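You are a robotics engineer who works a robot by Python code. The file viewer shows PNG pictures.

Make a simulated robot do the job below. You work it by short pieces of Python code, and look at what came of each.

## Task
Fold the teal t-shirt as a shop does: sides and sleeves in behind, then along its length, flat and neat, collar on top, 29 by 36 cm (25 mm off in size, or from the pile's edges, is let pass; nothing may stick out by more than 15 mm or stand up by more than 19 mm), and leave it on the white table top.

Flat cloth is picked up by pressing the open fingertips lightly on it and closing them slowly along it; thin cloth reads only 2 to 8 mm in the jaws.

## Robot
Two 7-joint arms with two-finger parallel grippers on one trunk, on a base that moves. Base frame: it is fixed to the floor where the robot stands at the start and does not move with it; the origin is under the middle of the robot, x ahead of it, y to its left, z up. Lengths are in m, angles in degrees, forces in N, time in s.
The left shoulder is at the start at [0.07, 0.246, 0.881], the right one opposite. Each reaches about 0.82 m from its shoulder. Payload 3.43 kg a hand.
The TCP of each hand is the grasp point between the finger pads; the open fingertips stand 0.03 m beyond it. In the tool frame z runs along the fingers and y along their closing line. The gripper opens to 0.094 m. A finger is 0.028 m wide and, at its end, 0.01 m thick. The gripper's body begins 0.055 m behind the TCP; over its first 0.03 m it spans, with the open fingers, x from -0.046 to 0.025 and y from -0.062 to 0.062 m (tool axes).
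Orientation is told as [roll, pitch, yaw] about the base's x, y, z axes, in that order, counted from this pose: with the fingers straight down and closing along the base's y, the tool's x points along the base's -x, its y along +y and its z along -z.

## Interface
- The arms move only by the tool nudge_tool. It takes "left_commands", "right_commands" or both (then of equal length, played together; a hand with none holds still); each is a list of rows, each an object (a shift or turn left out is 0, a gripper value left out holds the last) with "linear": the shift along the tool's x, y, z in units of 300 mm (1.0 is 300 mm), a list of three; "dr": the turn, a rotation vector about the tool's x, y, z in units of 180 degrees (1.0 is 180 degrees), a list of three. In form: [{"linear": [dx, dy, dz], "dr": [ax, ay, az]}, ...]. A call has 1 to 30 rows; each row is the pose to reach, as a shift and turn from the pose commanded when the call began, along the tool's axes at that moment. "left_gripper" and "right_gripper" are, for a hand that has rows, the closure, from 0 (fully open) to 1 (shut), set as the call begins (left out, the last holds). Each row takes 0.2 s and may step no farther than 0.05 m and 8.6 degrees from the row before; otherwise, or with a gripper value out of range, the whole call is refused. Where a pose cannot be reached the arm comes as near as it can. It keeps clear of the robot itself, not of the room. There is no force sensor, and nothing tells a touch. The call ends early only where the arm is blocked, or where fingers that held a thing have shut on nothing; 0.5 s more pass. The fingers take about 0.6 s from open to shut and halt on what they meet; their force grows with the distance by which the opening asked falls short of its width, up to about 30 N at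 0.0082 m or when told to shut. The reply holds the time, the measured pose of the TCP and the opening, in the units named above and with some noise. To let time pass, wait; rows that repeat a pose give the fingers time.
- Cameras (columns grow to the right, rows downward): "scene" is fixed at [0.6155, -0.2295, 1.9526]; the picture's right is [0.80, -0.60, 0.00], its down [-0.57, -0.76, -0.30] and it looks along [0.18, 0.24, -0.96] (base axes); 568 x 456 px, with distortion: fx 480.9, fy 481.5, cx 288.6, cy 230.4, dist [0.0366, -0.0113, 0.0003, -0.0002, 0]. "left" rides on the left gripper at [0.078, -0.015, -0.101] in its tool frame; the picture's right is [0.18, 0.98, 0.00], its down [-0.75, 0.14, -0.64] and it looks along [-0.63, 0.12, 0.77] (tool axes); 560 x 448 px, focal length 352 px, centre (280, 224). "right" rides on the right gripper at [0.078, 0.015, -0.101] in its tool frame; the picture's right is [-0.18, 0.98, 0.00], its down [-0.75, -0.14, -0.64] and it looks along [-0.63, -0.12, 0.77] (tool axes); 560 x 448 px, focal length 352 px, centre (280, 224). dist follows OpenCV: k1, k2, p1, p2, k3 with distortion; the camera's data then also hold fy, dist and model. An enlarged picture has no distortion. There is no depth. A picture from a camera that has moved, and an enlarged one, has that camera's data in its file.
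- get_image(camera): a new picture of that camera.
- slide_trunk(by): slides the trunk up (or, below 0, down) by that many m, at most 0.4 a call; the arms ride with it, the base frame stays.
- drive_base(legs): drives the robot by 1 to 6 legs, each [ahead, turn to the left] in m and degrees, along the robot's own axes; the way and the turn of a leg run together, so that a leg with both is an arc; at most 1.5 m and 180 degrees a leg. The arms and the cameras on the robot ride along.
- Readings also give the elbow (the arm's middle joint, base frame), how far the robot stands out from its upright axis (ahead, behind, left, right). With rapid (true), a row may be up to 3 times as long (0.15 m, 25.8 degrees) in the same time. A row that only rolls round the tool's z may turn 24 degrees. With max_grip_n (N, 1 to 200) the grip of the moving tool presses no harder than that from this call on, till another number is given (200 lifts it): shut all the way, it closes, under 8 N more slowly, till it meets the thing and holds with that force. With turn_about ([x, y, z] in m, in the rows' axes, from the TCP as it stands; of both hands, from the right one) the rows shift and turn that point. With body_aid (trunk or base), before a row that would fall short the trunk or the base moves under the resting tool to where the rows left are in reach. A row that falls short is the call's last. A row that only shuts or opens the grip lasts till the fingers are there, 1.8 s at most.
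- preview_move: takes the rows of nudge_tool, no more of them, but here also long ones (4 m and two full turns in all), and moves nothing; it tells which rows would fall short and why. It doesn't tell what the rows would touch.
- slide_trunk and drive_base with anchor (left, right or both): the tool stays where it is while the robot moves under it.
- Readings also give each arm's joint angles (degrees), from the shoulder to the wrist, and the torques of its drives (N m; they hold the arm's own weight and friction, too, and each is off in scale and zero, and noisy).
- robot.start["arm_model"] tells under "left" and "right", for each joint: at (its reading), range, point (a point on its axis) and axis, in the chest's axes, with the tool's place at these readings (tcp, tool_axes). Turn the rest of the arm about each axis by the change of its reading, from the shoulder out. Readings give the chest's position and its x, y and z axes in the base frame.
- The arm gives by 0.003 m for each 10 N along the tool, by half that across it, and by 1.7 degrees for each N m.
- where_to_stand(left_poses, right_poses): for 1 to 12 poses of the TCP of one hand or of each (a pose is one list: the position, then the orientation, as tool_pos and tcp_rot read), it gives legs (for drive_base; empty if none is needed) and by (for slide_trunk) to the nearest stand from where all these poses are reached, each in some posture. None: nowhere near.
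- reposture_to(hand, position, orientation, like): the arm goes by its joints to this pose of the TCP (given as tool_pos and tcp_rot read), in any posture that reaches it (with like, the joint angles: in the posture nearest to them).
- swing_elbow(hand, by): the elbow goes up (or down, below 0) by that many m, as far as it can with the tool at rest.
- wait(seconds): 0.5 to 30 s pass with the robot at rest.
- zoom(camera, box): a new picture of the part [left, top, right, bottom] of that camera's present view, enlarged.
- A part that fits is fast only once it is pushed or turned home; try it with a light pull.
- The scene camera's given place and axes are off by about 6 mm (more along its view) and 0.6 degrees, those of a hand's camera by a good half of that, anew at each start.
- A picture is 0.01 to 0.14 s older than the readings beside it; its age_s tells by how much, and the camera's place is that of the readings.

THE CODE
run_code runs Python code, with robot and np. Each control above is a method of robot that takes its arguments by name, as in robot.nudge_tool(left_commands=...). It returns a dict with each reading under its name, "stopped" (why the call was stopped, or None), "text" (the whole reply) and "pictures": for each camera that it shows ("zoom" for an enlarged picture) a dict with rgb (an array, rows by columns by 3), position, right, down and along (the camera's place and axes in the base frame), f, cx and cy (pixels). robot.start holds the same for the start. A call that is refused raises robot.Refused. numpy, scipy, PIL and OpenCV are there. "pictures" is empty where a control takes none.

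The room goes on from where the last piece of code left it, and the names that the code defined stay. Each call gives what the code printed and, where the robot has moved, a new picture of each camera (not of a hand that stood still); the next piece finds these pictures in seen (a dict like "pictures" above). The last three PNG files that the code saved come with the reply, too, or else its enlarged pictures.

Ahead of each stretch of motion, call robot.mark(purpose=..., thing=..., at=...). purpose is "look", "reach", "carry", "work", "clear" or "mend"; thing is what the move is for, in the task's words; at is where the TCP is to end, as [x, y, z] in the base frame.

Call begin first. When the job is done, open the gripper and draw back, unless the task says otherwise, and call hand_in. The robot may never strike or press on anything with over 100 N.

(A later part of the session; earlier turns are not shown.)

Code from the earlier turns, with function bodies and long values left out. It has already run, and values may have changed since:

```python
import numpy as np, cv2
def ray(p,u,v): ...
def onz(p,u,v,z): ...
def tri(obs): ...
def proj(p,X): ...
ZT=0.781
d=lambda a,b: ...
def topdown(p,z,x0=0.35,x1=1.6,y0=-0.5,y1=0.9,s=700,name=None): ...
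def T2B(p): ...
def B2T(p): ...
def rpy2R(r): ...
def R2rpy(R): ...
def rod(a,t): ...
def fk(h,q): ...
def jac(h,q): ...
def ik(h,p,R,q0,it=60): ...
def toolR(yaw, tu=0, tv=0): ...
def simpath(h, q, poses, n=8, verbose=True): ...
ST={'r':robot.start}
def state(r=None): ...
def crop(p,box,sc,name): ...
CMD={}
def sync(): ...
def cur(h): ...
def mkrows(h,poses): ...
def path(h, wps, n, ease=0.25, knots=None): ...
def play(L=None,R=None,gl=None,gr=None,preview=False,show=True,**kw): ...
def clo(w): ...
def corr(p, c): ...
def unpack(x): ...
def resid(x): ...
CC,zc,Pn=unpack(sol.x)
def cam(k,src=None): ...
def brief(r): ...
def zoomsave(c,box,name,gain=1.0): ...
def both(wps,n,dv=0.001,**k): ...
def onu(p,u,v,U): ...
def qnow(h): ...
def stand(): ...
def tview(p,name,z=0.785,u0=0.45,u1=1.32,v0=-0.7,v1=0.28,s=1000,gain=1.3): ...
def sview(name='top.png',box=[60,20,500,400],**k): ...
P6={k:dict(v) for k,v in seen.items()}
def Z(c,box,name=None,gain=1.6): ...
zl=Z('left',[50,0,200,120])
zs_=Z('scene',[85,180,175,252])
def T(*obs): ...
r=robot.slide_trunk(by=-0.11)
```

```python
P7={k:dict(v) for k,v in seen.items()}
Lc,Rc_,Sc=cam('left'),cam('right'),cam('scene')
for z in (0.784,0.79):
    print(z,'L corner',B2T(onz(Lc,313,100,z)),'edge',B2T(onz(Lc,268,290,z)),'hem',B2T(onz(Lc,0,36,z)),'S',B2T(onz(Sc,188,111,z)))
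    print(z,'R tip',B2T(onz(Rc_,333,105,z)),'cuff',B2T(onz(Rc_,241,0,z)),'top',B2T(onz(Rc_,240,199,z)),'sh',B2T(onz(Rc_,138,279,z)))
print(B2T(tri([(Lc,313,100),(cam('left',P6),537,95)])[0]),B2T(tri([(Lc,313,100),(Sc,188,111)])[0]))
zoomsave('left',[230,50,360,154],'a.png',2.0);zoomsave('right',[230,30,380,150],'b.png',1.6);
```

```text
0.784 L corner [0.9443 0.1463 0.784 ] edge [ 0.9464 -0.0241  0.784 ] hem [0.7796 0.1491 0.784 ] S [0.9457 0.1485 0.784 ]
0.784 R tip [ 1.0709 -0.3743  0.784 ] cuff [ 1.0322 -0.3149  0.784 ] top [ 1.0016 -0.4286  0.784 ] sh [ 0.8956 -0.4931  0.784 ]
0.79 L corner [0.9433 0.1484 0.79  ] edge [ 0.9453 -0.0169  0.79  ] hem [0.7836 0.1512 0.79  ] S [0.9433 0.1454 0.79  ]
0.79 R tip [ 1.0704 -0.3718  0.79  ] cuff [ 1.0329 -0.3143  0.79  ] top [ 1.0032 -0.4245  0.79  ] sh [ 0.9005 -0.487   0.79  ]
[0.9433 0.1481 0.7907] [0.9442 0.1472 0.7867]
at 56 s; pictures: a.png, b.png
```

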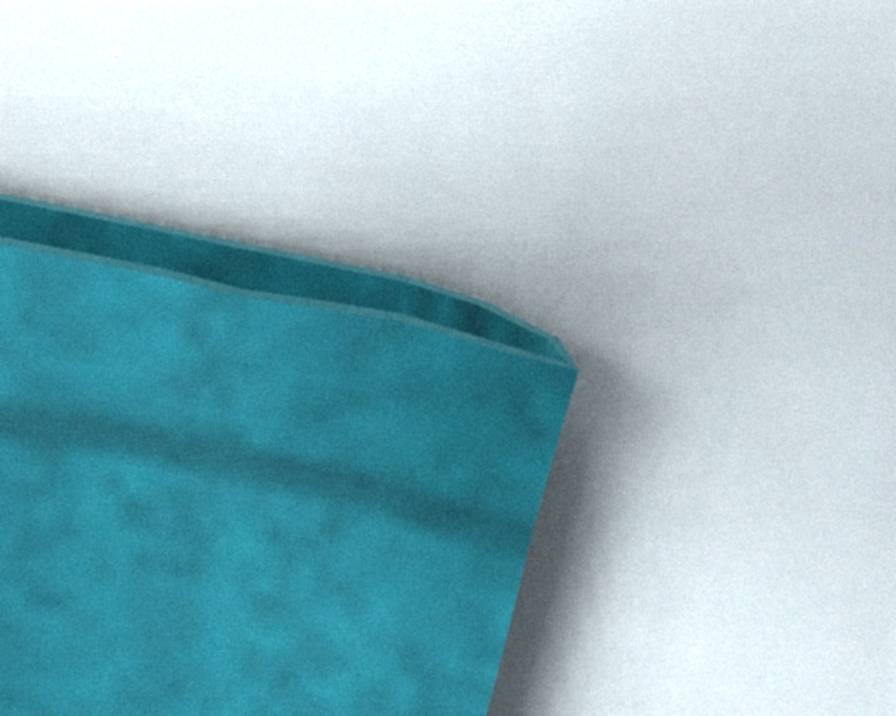

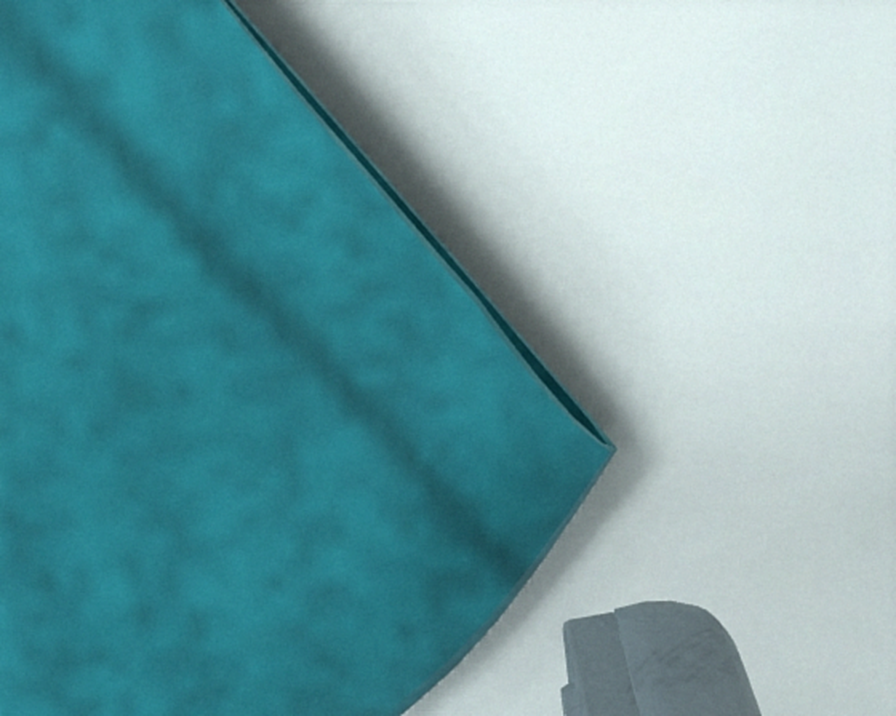

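```python
gL=np.array([0.917,0.129]);gR=np.array([1.0365,-0.375]);z=0.7808
a=path('left',[([*gL,0.80],toolR(-90)),([*gL,z],toolR(-90))],8,ease=0.35);b=path('right',[([*gR,0.80],toolR(-90)),([*gR,z],toolR(-90))],8,ease=0.35)
r=play(a,b,show=False);brief(r)
dzs=[r[h+'_tool_pos'][2]-CMD[h][0][2] for h in ('left','right')]
if min(dzs)>0.0008 and max(dzs)<0.0045:
    n=12
    a=[([gL[0]-0.016*(i+1)/n,gL[1],z],toolR(-90)) for i in range(n)];b=[([gR[0]-0.009*(i+1)/n,gR[1],z],toolR(-90)) for i in range(n)]
    r=play(a+[a[-1]],b+[b[-1]],gl=1,gr=1,max_grip_n=7.5,show=False);brief(r)
    zoomsave('left',[200,80,360,208],'a.png',2.0);zoomsave('right',[190,80,350,208],'b.png',1.6)
```

```text
58.2  | left cmdz 0.7808 dz 1.6 tau 13.1 -2.5 0.06 op 0.0397 | right cmdz 0.7808 dz 1.5 tau 17.4 -5.6 -0.17 op 0.0397
61.7  | left cmdz 0.7808 dz 1.9 tau 11.9 -2.8 -0.17 op 0.0032 | right cmdz 0.7808 dz 1.6 tau 17.3 -5.3 -0.21 op 0.0026
at 62 s; pictures: scene, right, left, a.png, b.png
```

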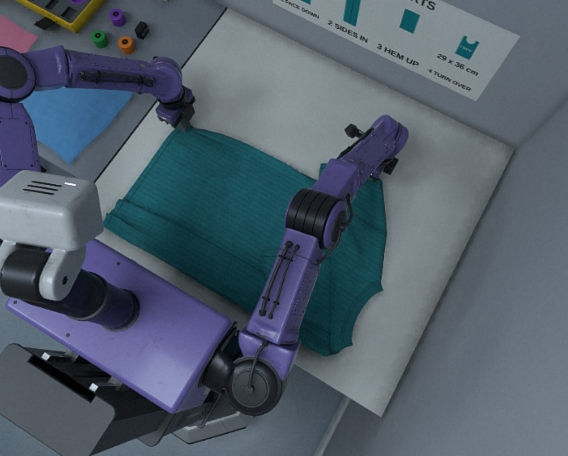

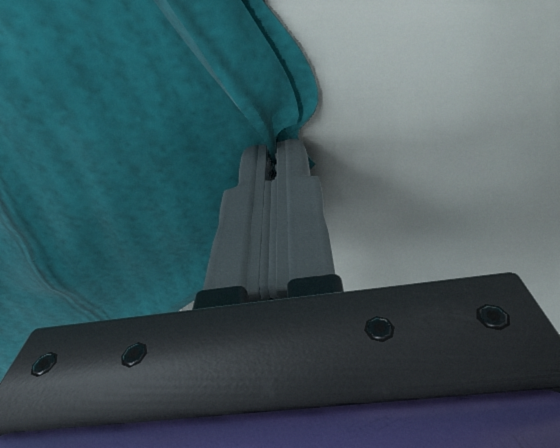

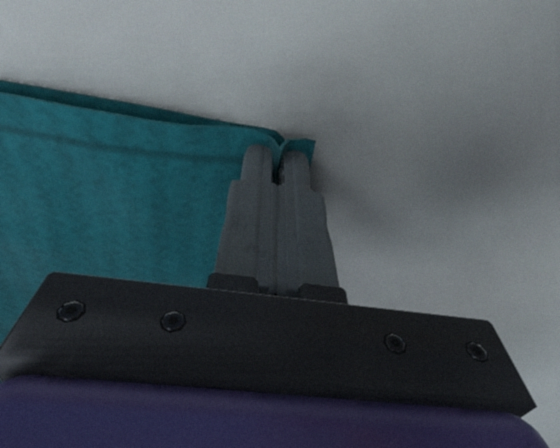

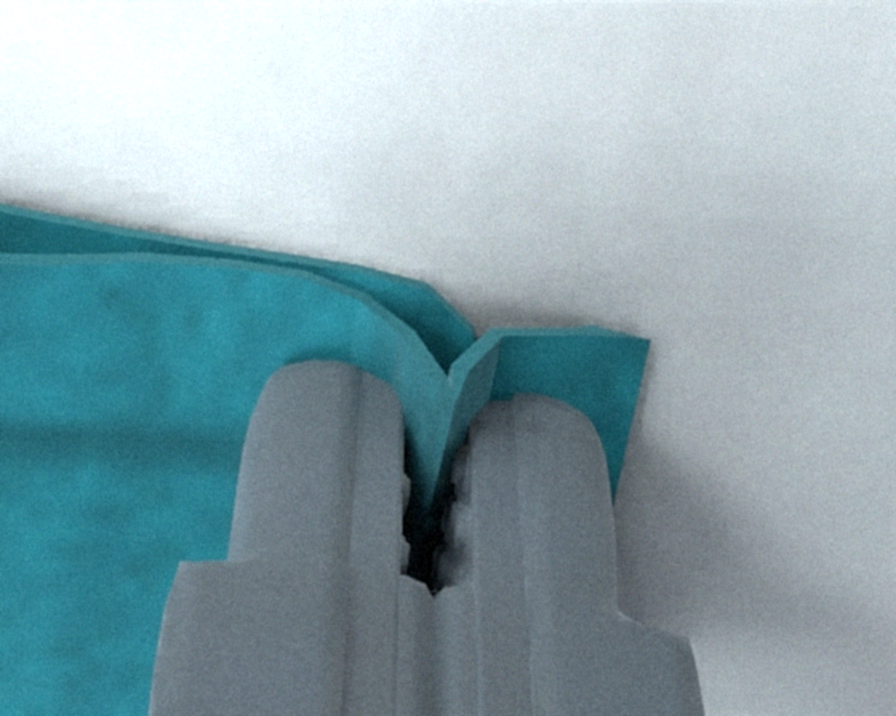

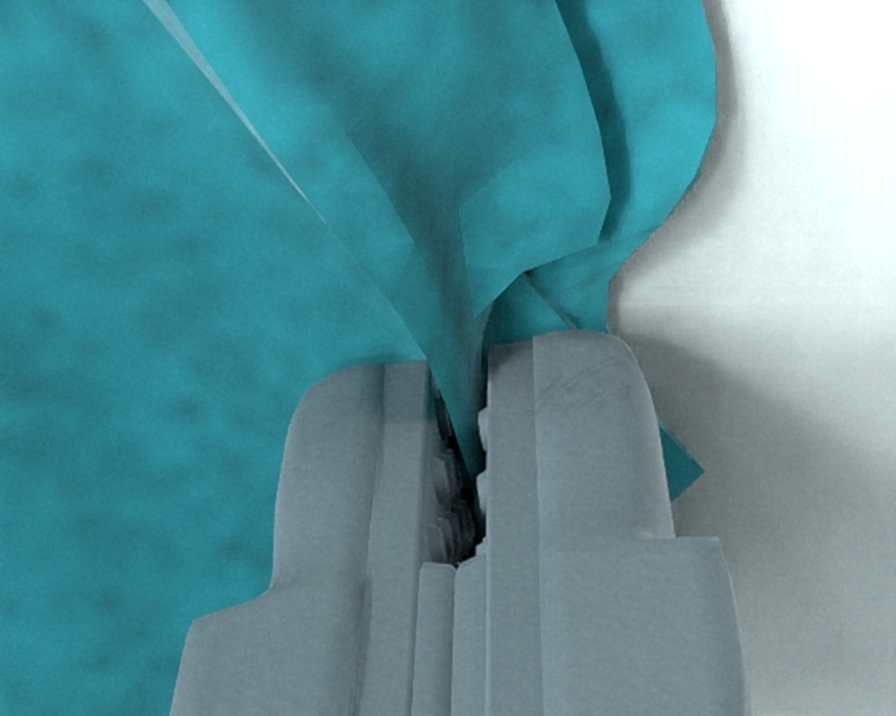

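```python
robot.mark(purpose='work',thing='teal t-shirt: fold second side and sleeve in',at=list(T2B([0.69,-0.375,ZT+0.045])))
vL,vR=0.130,-0.375
kn=np.array([0,0.36,0.7,1])
a=path('left',[([0.888,vL,ZT+0.026],toolR(-90,4)),([0.872,vL,ZT+0.04],toolR(-90,8)),([0.853,vL,ZT+0.046],toolR(-90,12))],13,knots=kn)
b=path('right',[([0.988,vR,ZT+0.085],toolR(-90,4)),([0.92,vR,ZT+0.145],toolR(-90,8)),([0.85,vR,ZT+0.162],toolR(-90,12))],13,knots=kn)
r=play([cur('left')]*2+a,[cur('right')]*2+b,max_grip_n=25)
s1=stand()
for ur,tend in ((0.19,10),(0.19,35)):
    s2=(ur,)+s1[1:]
    for h,v,w in (('left',vL,[(0.853,0.046),(0.825,0.035),(0.812,0.014)]),('right',vR,[(0.85,0.162),(0.76,0.115),(0.695,0.02)])):
        simpath(h,qnow(h),[([w[i][0],v,ZT+w[i][1]],toolR(-90,12+(tend-12)*i/2),s2) for i in range(3)],n=14)
```

```text
left meas-cmd [-0.0001 -0.0003 -0.0009]
right meas-cmd [ 0.0004  0.     -0.0007]
t 65.1 base uv [ 0.3836 -0.1547] head 0.4 zs 1.091 stopped None
  left tip [0.8528 0.1297 0.826 ] zax [ 0.2062  0.0004 -0.9785] open 0.0026 q [145.4, 42.3, 14.5, 120.8, -65.6, -46.6, -26.6] tau [11.69, -5.6, 4.75, -2.98, -0.16, 0.24, 0.09] elb [0.6  0.28 1.25]
  right tip [ 0.8501 -0.3749  0.9422] zax [ 0.2011  0.0021 -0.9796] open 0.0023 q [168.0, -12.0, -1.1, 121.4, 30.6, -42.2, 88.9] tau [10.37, 2.07, -2.08, -6.26, 0.13, 0.05, 0.09] elb [ 0.54 -0.34  1.36]
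left [0.85 0.13 0.83] err 0.000/0.000 [113.  28.  37.  67. -40. -62. -51.] elbow [0.51 0.21 1.17] vmin 0.21
left [0.82 0.13 0.82] err 0.000/0.000 [116.  30.  34.  76. -43. -59. -48.] elbow [0.5  0.23 1.18] vmin 0.21
left [0.81 0.13 0.8 ] err 0.000/0.000 [115.  31.  33.  78. -45. -56. -47.] elbow [0.5  0.23 1.18] vmin 0.23
right [ 0.85 -0.38  0.94] err 0.000/0.000 [134.  -9.  -8.  69.  32. -63. 102.] elbow [ 0.49 -0.36  1.27] vmin -0.36
right [ 0.76 -0.38  0.9 ] err 0.000/0.000 [145. -11.  -5.  97.  30. -45.  92.] elbow [ 0.45 -0.34  1.31] vmin -0.36
right [ 0.7  -0.38  0.8 ] err 0.000/0.000 [141. -10.  -2. 111.  28. -24.  82.] elbow [ 0.47 -0.35  1.29] vmin -0.35
left [0.85 0.13 0.83] err 0.000/0.000 [113.  28.  37.  67. -40. -62. -51.] elbow [0.51 0.21 1.17] vmin 0.21
left [0.82 0.13 0.82] err 0.000/0.000 [124.  32.  26.  89. -63. -38. -38.] elbow [0.48 0.24 1.21] vmin 0.22
left [0.81 0.13 0.8 ] err 0.000/0.000 [ 127.   30.   17.  101. -111.  -23.    5.] elbow [0.48 0.23 1.22] vmin 0.21
right [ 0.85 -0.38  0.94] err 0.000/0.000 [134.  -9.  -8.  69.  32. -63. 102.] elbow [ 0.49 -0.36  1.27] vmin -0.36
right [ 0.76 -0.38  0.9 ] err 0.000/0.000 [151. -10.  -2. 109.  28. -22.  81.] elbow [ 0.43 -0.35  1.33] vmin -0.35
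right [ 0.7  -0.38  0.8 ] err 0.000/0.000 [141.   4.   6. 128.  11.  27.  65.] elbow [ 0.47 -0.42  1.3 ] vmin -0.42
at 65 s; pictures: scene, right, left
```

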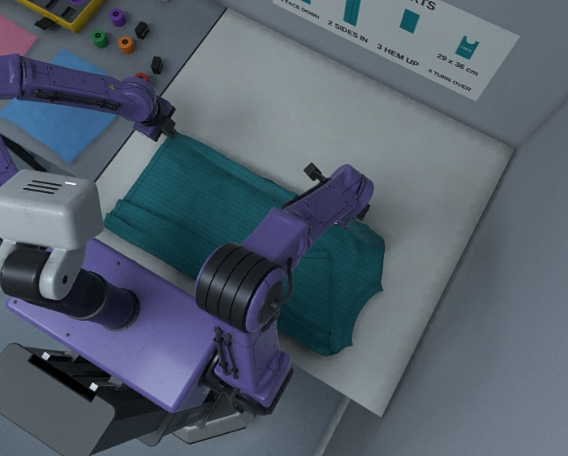

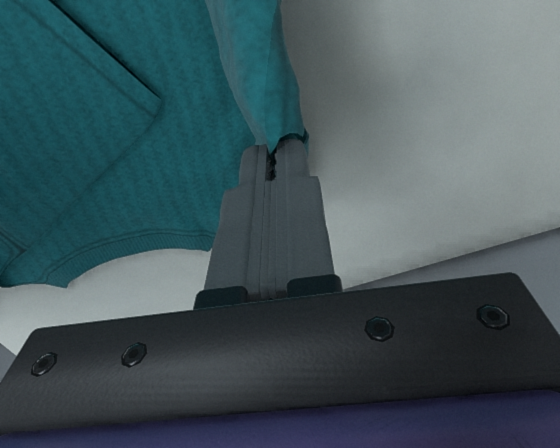

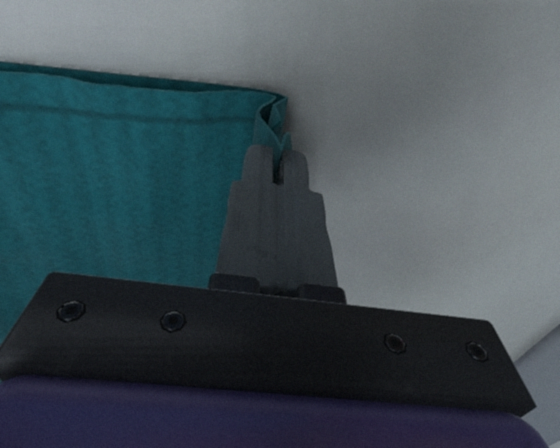

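```python
r=robot.drive_base(legs=[[-0.19,0]],anchor='both');ST['r']=r;state();sync()
kn=np.array([0,0.4,0.72,1])
a=path('left',[([0.838,vL,ZT+0.042],toolR(-90,22)),([0.825,vL,ZT+0.032],toolR(-90,30)),([0.815,vL,ZT+0.021],toolR(-90,35))],14,knots=kn)
b=path('right',[([0.78,vR,ZT+0.13],toolR(-90,22)),([0.73,vR,ZT+0.075],toolR(-90,30)),([0.70,vR,ZT+0.028],toolR(-90,35))],14,knots=kn)
pv=play(a,b,preview=True)
if 'every row' in pv['text']:
    r=play(a,b);sview(u0=0.48,u1=1.0,v0=-0.62,v1=0.22,s=1300)
```

```text
t 70.3 base uv [ 0.1917 -0.1589] head 0.3 zs 1.0921 stopped None
  left tip [0.8514 0.1297 0.8258] zax [ 0.2062  0.0021 -0.9785] open 0.0026 q [114.0, 27.9, 35.7, 68.6, -39.6, -60.5, -50.8] tau [17.46, -2.34, 5.09, -4.79, -0.1, 0.18, 0.09] elb [0.51 0.21 1.18]
  right tip [ 0.8491 -0.3749  0.9421] zax [ 0.2096  0.0004 -0.9778] open 0.0023 q [134.4, -9.5, -8.2, 70.4, 31.7, -62.1, 101.5] tau [17.52, 1.88, -2.16, -7.83, 0.02, 0.0, 0.1] elb [ 0.49 -0.36  1.27]
every row is in reach
left meas-cmd [-0.0002  0.0001  0.0006]
right meas-cmd [ 0.0003 -0.0002  0.0004]
t 73.7 base uv [ 0.1917 -0.1589] head 0.3 zs 1.0917 stopped None
  left tip [0.8148 0.1301 0.8026] zax [ 0.5736  0.0006 -0.8192] open 0.0026 q [128.9, 25.8, 13.1, 100.9, -110.9, -18.8, 6.4] tau [14.41, -2.43, 3.88, -4.05, -0.27, -0.01, 0.05] elb [0.48 0.21 1.24]
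  right tip [ 0.7003 -0.3751  0.8094] zax [ 0.5736  0.0049 -0.8191] open 0.0023 q [142.6, 3.9, 5.7, 128.1, 11.9, 24.7, 65.0] tau [11.76, -0.21, 0.53, -3.66, 0.07, 0.43, 0.06] elb [ 0.46 -0.42  1.3 ]
at 74 s; pictures: scene, right, left, top.png
```

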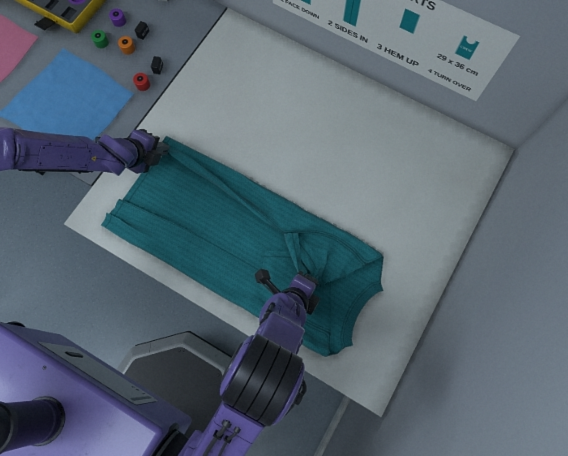

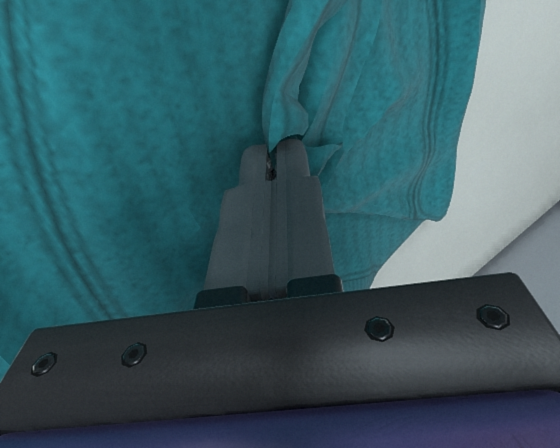

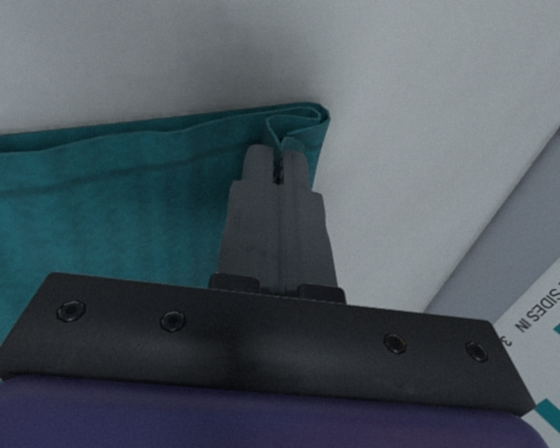

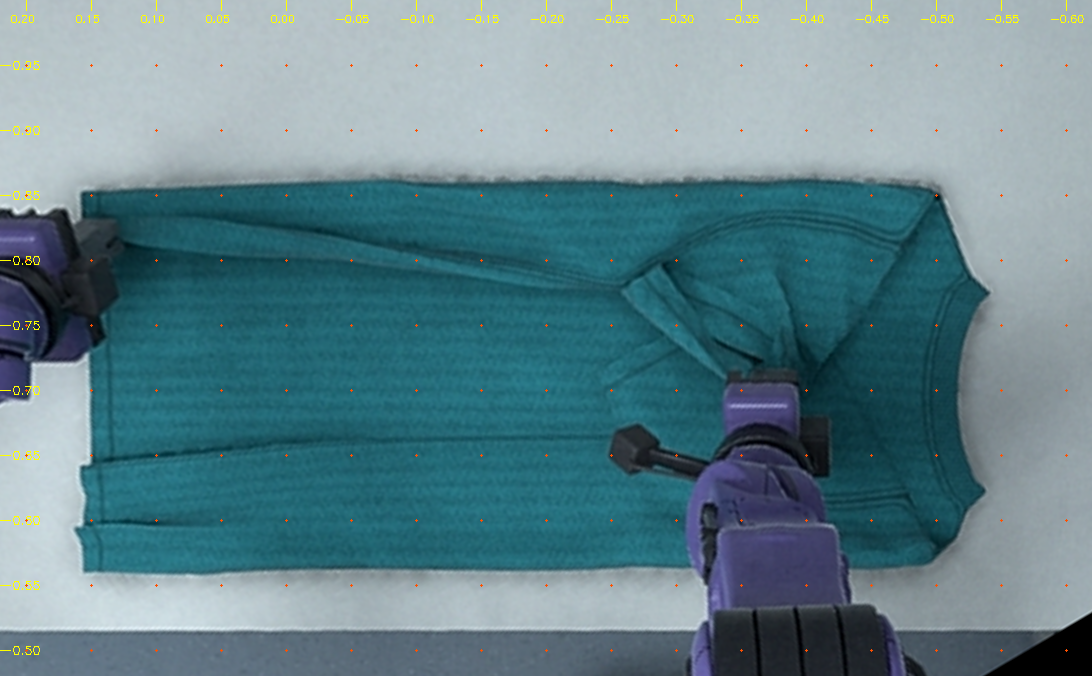

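```python
zoomsave('scene',[250,205,370,301],'c.png',1.7);zoomsave('right',[180,0,460,224],'b.png',1.5);zoomsave('left',[220,80,350,184],'a.png',2.2);
```

```text
at 74 s; pictures: c.png, b.png, a.png
```

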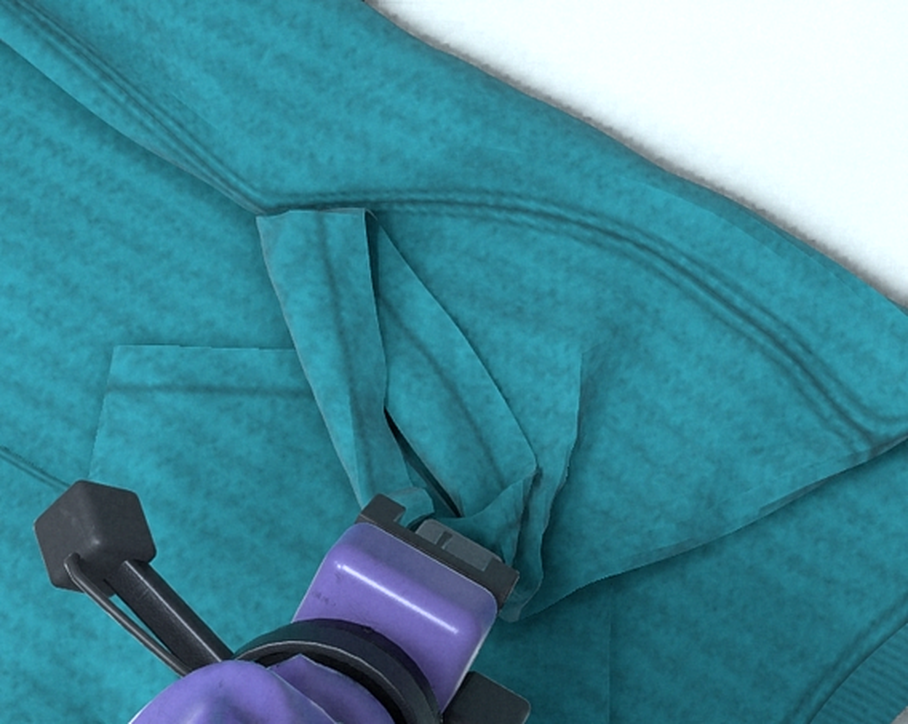

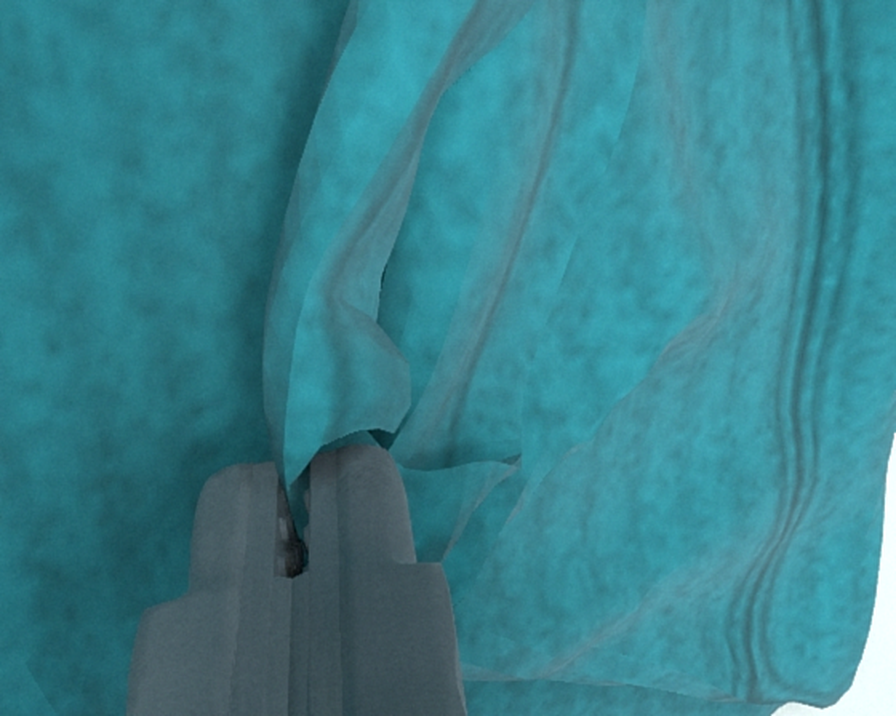

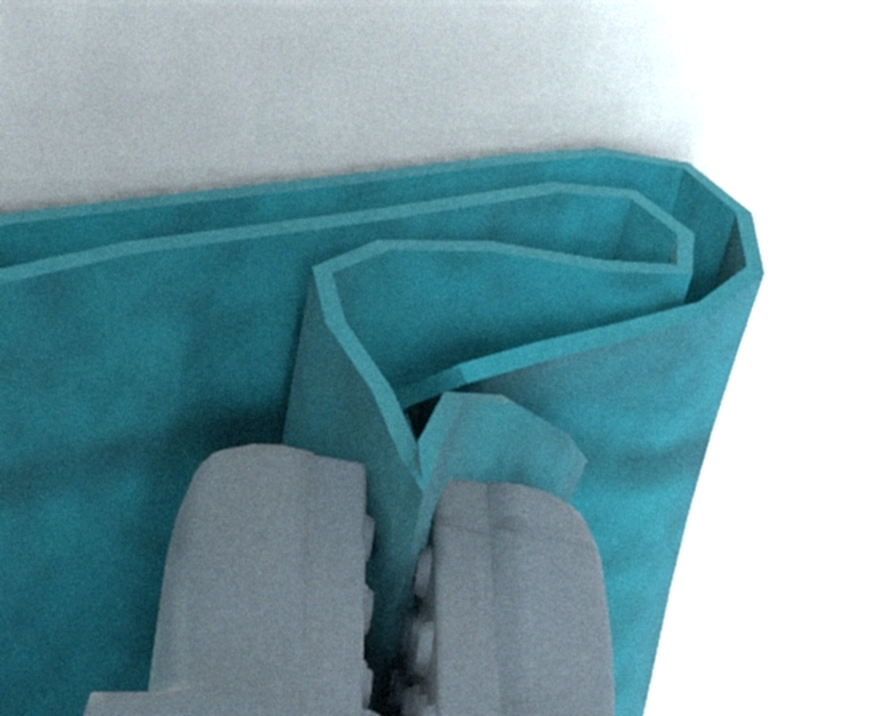

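```python
a=path('left',[([0.812,vL,ZT+0.021],toolR(-90,35))],2);b=path('right',[([0.693,vR,ZT+0.025],toolR(-90,35))],2)
r=play(a,b,show=False)
r=play([cur('left')]*3,[cur('right')]*3,gl=clo(0.03),gr=clo(0.03),max_grip_n=200,show=False);brief(r)
zoomsave('scene',[250,205,370,301],'c.png',1.7);zoomsave('right',[180,0,460,224],'b.png',1.5);zoomsave('left',[200,70,360,198],'a.png',2.2);
```

```text
75.6  | left cmdz 0.8020 dz 0.4 tau 14.5 -4.3 -0.01 op 0.0296 | right cmdz 0.8060 dz -0.3 tau 12.1 -3.6 0.33 op 0.0302
at 76 s; pictures: scene, right, left, c.png, b.png, a.png
```

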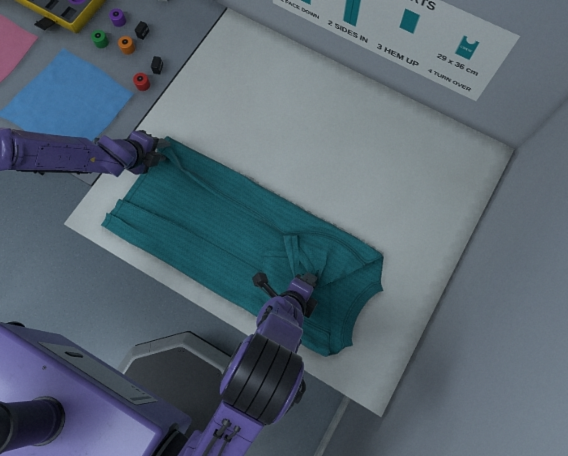

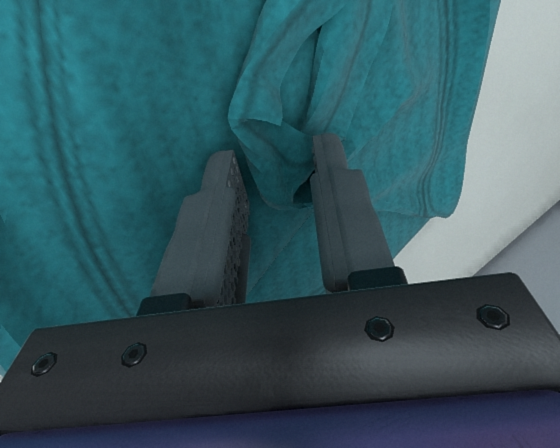

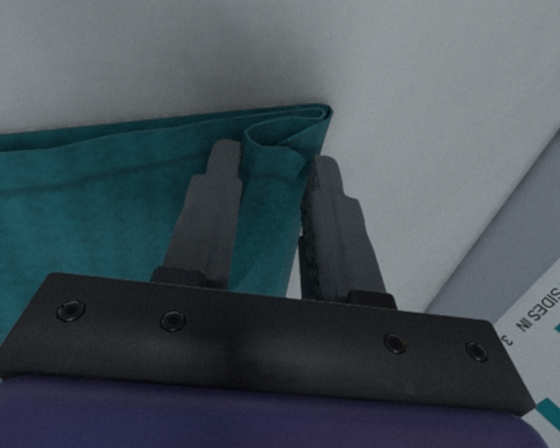

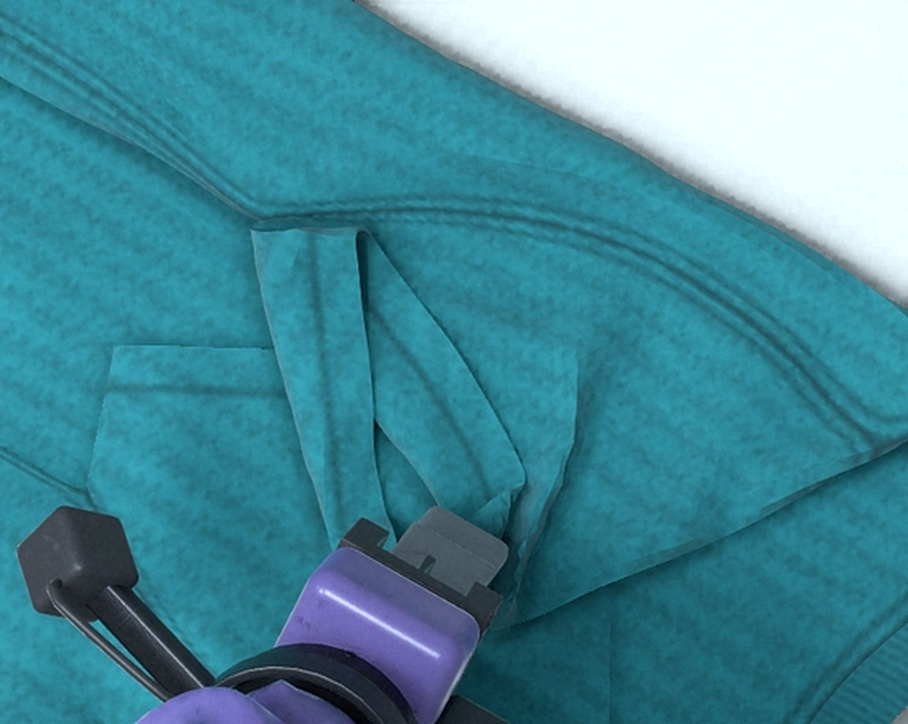

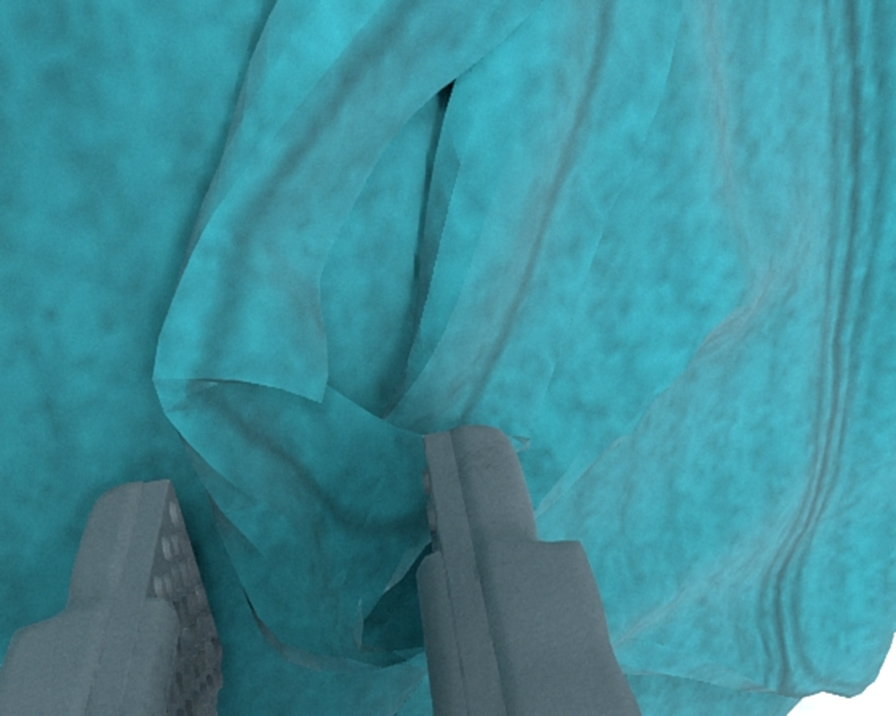

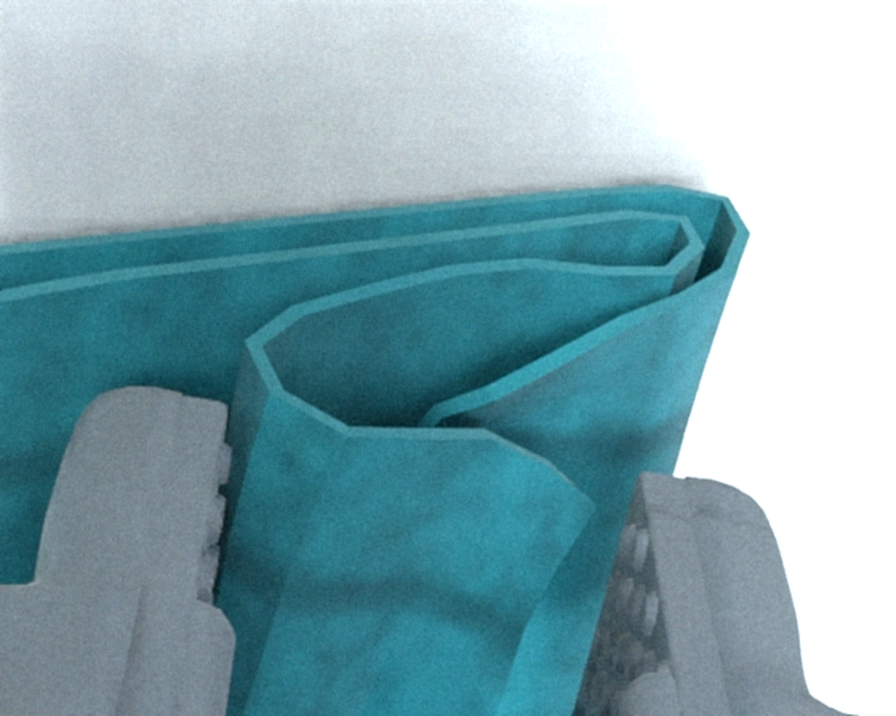

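```python
robot.mark(purpose='work',thing='teal t-shirt: smooth the folded-in edge and sleeve',at=list(T2B([0.64,-0.375,ZT+0.042])))
kn=np.array([0,0.25,0.42,1])
a=path('left',[([0.817,vL,ZT+0.017],toolR(-90,14)),([0.812,vL,ZT+0.0115],toolR(-90,0)),([0.762,vL,ZT+0.008],toolR(-90,0))],17,knots=kn,ease=0.1)
b=path('right',[([0.706,vR,ZT+0.023],toolR(-90,14)),([0.70,vR,ZT+0.013],toolR(-90,0)),([0.645,vR,ZT+0.0105],toolR(-90,0))],17,knots=kn,ease=0.1)
pv=play(a,b,preview=True)
if 'every row' in pv['text']:
    r=play(a,b)
    zoomsave('scene',[240,205,370,309],'c.png',1.7);zoomsave('right',[180,0,500,256],'b.png',1.5);zoomsave('left',[230,70,450,246],'a.png',2.2);
```

```text
every row is in reach
left meas-cmd [0.0001 0.0001 0.0003]
right meas-cmd [-0.0002  0.0005  0.0003]
t 79.4 base uv [ 0.1917 -0.1589] head 0.3 zs 1.0929 stopped None
  left tip [0.7621 0.1301 0.7893] zax [ 0.  0. -1.] open 0.0296 q [118.0, 30.8, 29.6, 81.9, -35.5, -63.5, -47.7] tau [16.32, -1.73, 4.68, -3.8, -0.09, 0.13, 0.09] elb [0.5  0.23 1.19]
  right tip [ 0.6448 -0.3747  0.7918] zax [ 0.0018 -0.0052 -1.    ] open 0.0302 q [140.7, -12.7, -2.4, 114.0, 32.3, -32.8, 83.6] tau [13.6, 2.28, -2.21, -4.2, 0.1, -0.13, 0.04] elb [ 0.46 -0.34  1.29]
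at 80 s; pictures: scene, right, left, c.png, b.png, a.png
```

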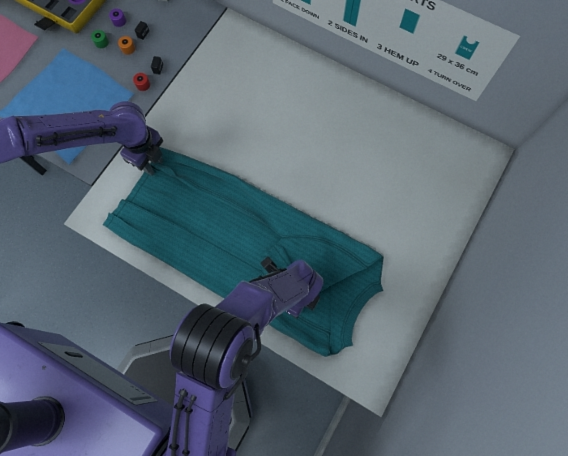

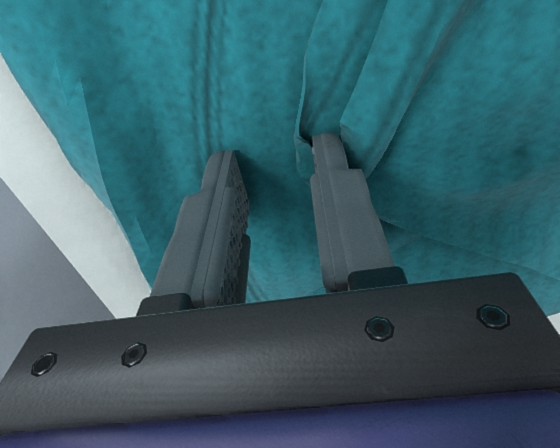

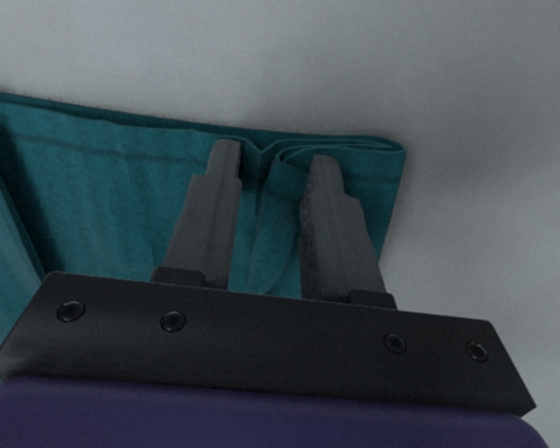

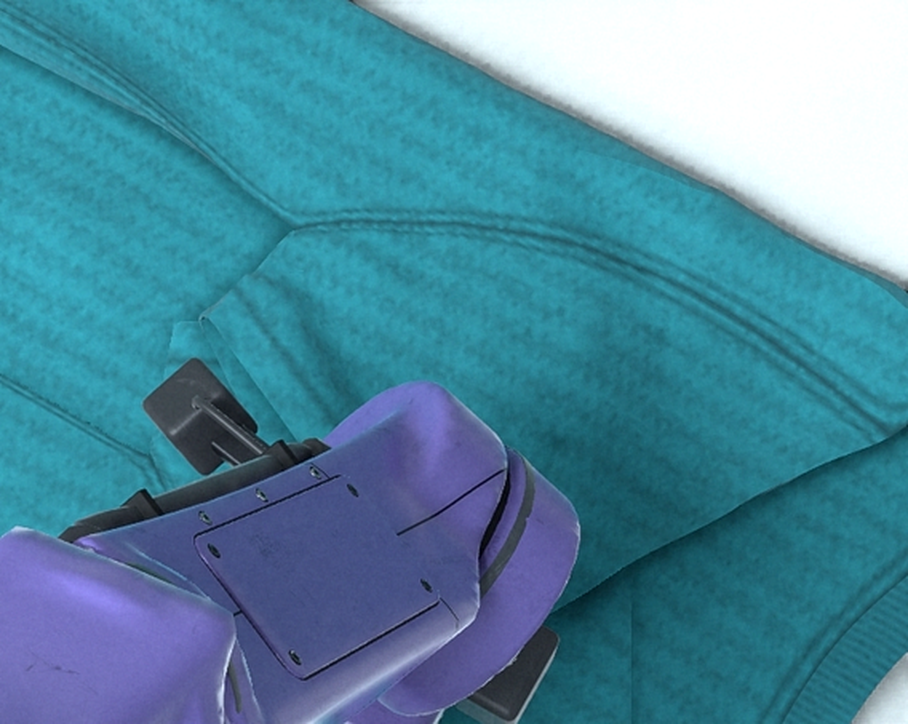

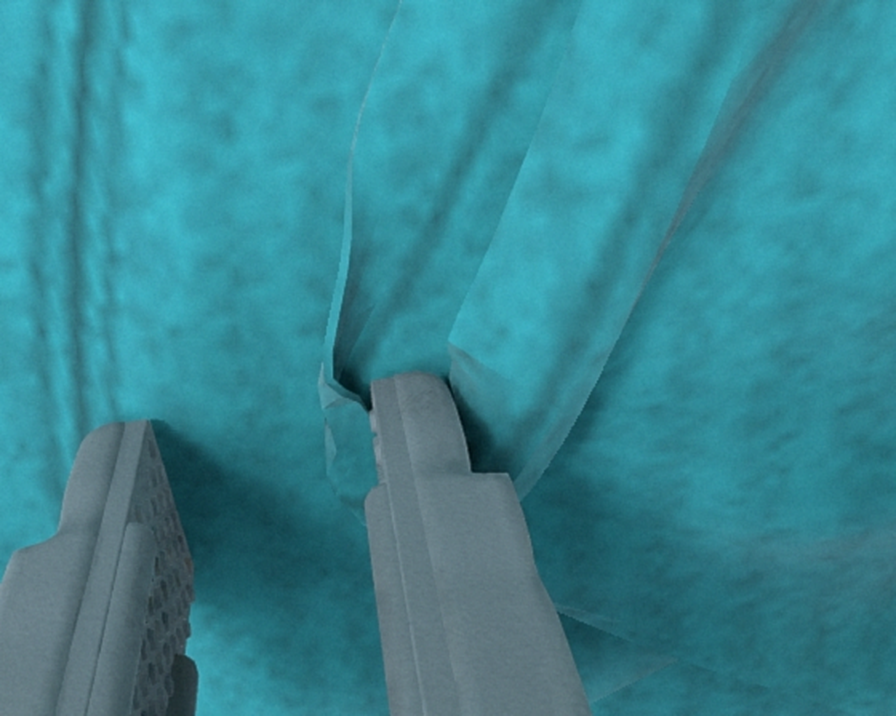

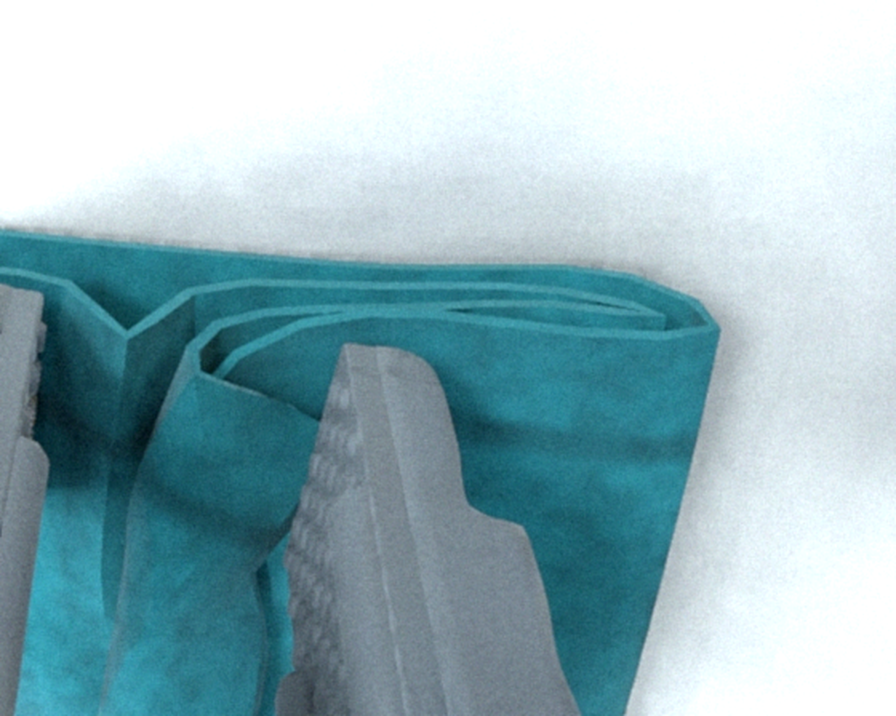

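```python
Lc=cam('left');zl=Z('left',[230,70,450,246])
for n,px,z in (('fold',(718,328),0.788),('lipfold',(200,372),0.797),('wrinkle',(128,333),0.792),('bottom',(300,258),0.782)):
    print(n,B2T(onz(zl,px[0]/1.6,px[1]/1.6,z)))
def onv(p,u,v,V):
    o,d=ray(p,u,v);o=B2T(o);d=B2T(d);return o+d*(V-o[1])/d[1]
V0=B2T(onz(zl,300/1.6,258/1.6,0.7815))[1];print(V0)
for n,px in (('fold',(718,328)),('lipfold',(200,372)),('wrinkle',(128,333)),('l2',(330,283)),('l4',(400,318)),('l4b',(600,335))):
    print(n,onv(zl,px[0]/1.6,px[1]/1.6,V0))
sview(u0=0.48,u1=1.0,v0=-0.62,v1=0.22,s=1300);
```

```text
fold [0.8134 0.1515 0.788 ]
lipfold [0.7608 0.1418 0.797 ]
wrinkle [0.7534 0.142  0.792 ]
bottom [0.7702 0.1485 0.782 ]
0.1482285901220006
fold [0.8169 0.1482 0.7809]
lipfold [0.7596 0.1482 0.8084]
wrinkle [0.7529 0.1482 0.8035]
l2 [0.7732 0.1482 0.7861]
l4 [0.78   0.1482 0.7913]
l4b [0.8019 0.1482 0.7874]
at 80 s; pictures: x.png, top.png
```

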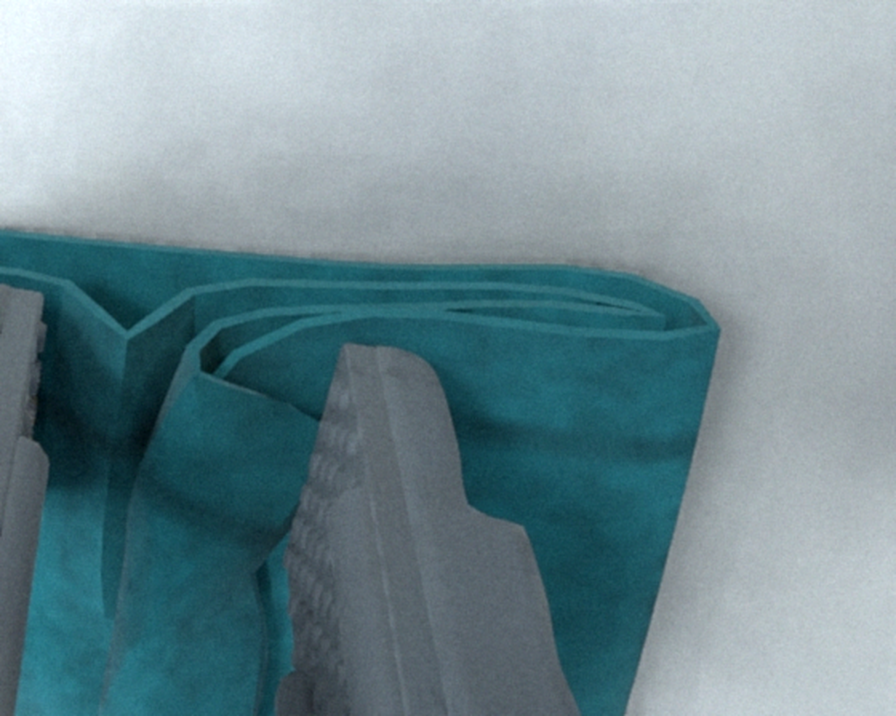

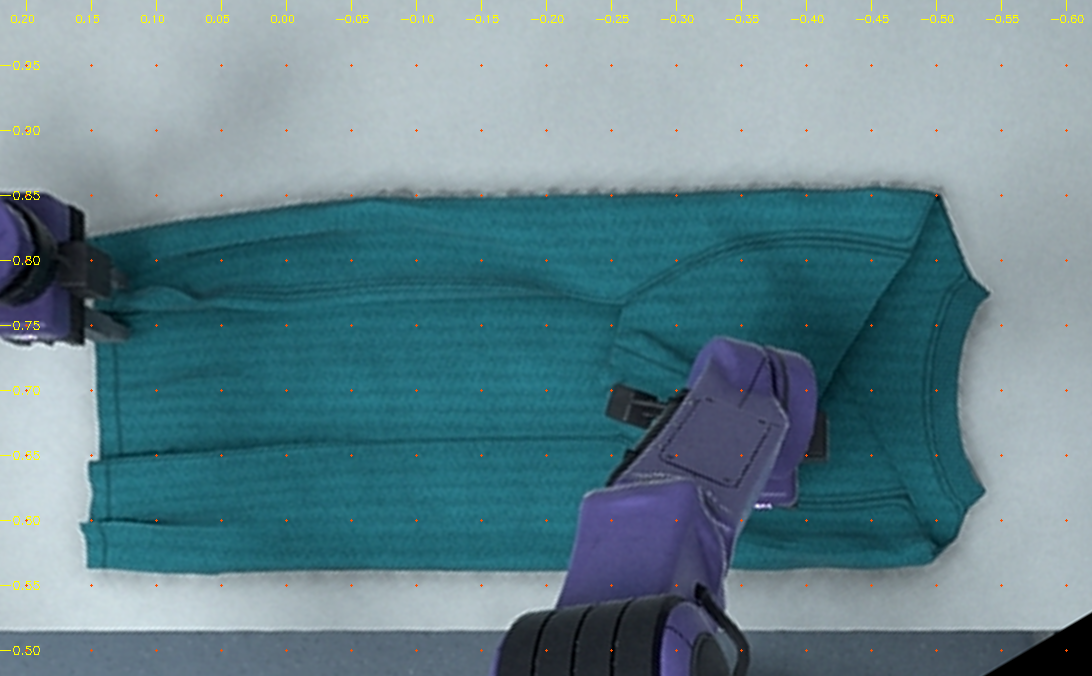

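```python
robot.mark(purpose='mend',thing='teal t-shirt: hem end of the second side fold',at=list(T2B([0.80,0.13,ZT+0.038])))
a=path('left',[([0.797,vL,ZT+0.0075],toolR(-90,0))],10,ease=0.15)
b=path('right',[([0.638,vR,ZT+0.025],toolR(-90,0)),([0.63,-0.40,ZT+0.12],toolR(-90,0))],10)
r=play(a,b)
zoomsave('left',[200,70,420,246],'a.png',2.2);sview(u0=0.48,u1=1.0,v0=-0.62,v1=0.22,s=1300);
```

```text
left meas-cmd [-0.0003  0.0004  0.0004]
right meas-cmd [-0.0011  0.0003  0.0001]
t 82.3 base uv [ 0.1917 -0.1589] head 0.3 zs 1.0929 stopped None
  left tip [0.7966 0.1303 0.7889] zax [-0.0017 -0.0017 -1.    ] open 0.0296 q [112.3, 27.1, 32.6, 70.2, -30.7, -68.1, -51.2] tau [17.2, -1.77, 4.49, -4.83, -0.11, 0.23, 0.04] elb [0.51 0.21 1.17]
  right tip [ 0.629  -0.3998  0.9011] zax [ 0.0018 -0.0052 -1.    ] open 0.0302 q [159.7, -11.9, -5.3, 119.6, 32.1, -49.3, 87.8] tau [11.59, 1.9, -2.59, -5.84, 0.07, -0.25, 0.05] elb [ 0.39 -0.34  1.35]
at 82 s; pictures: scene, right, left, a.png, top.png
```

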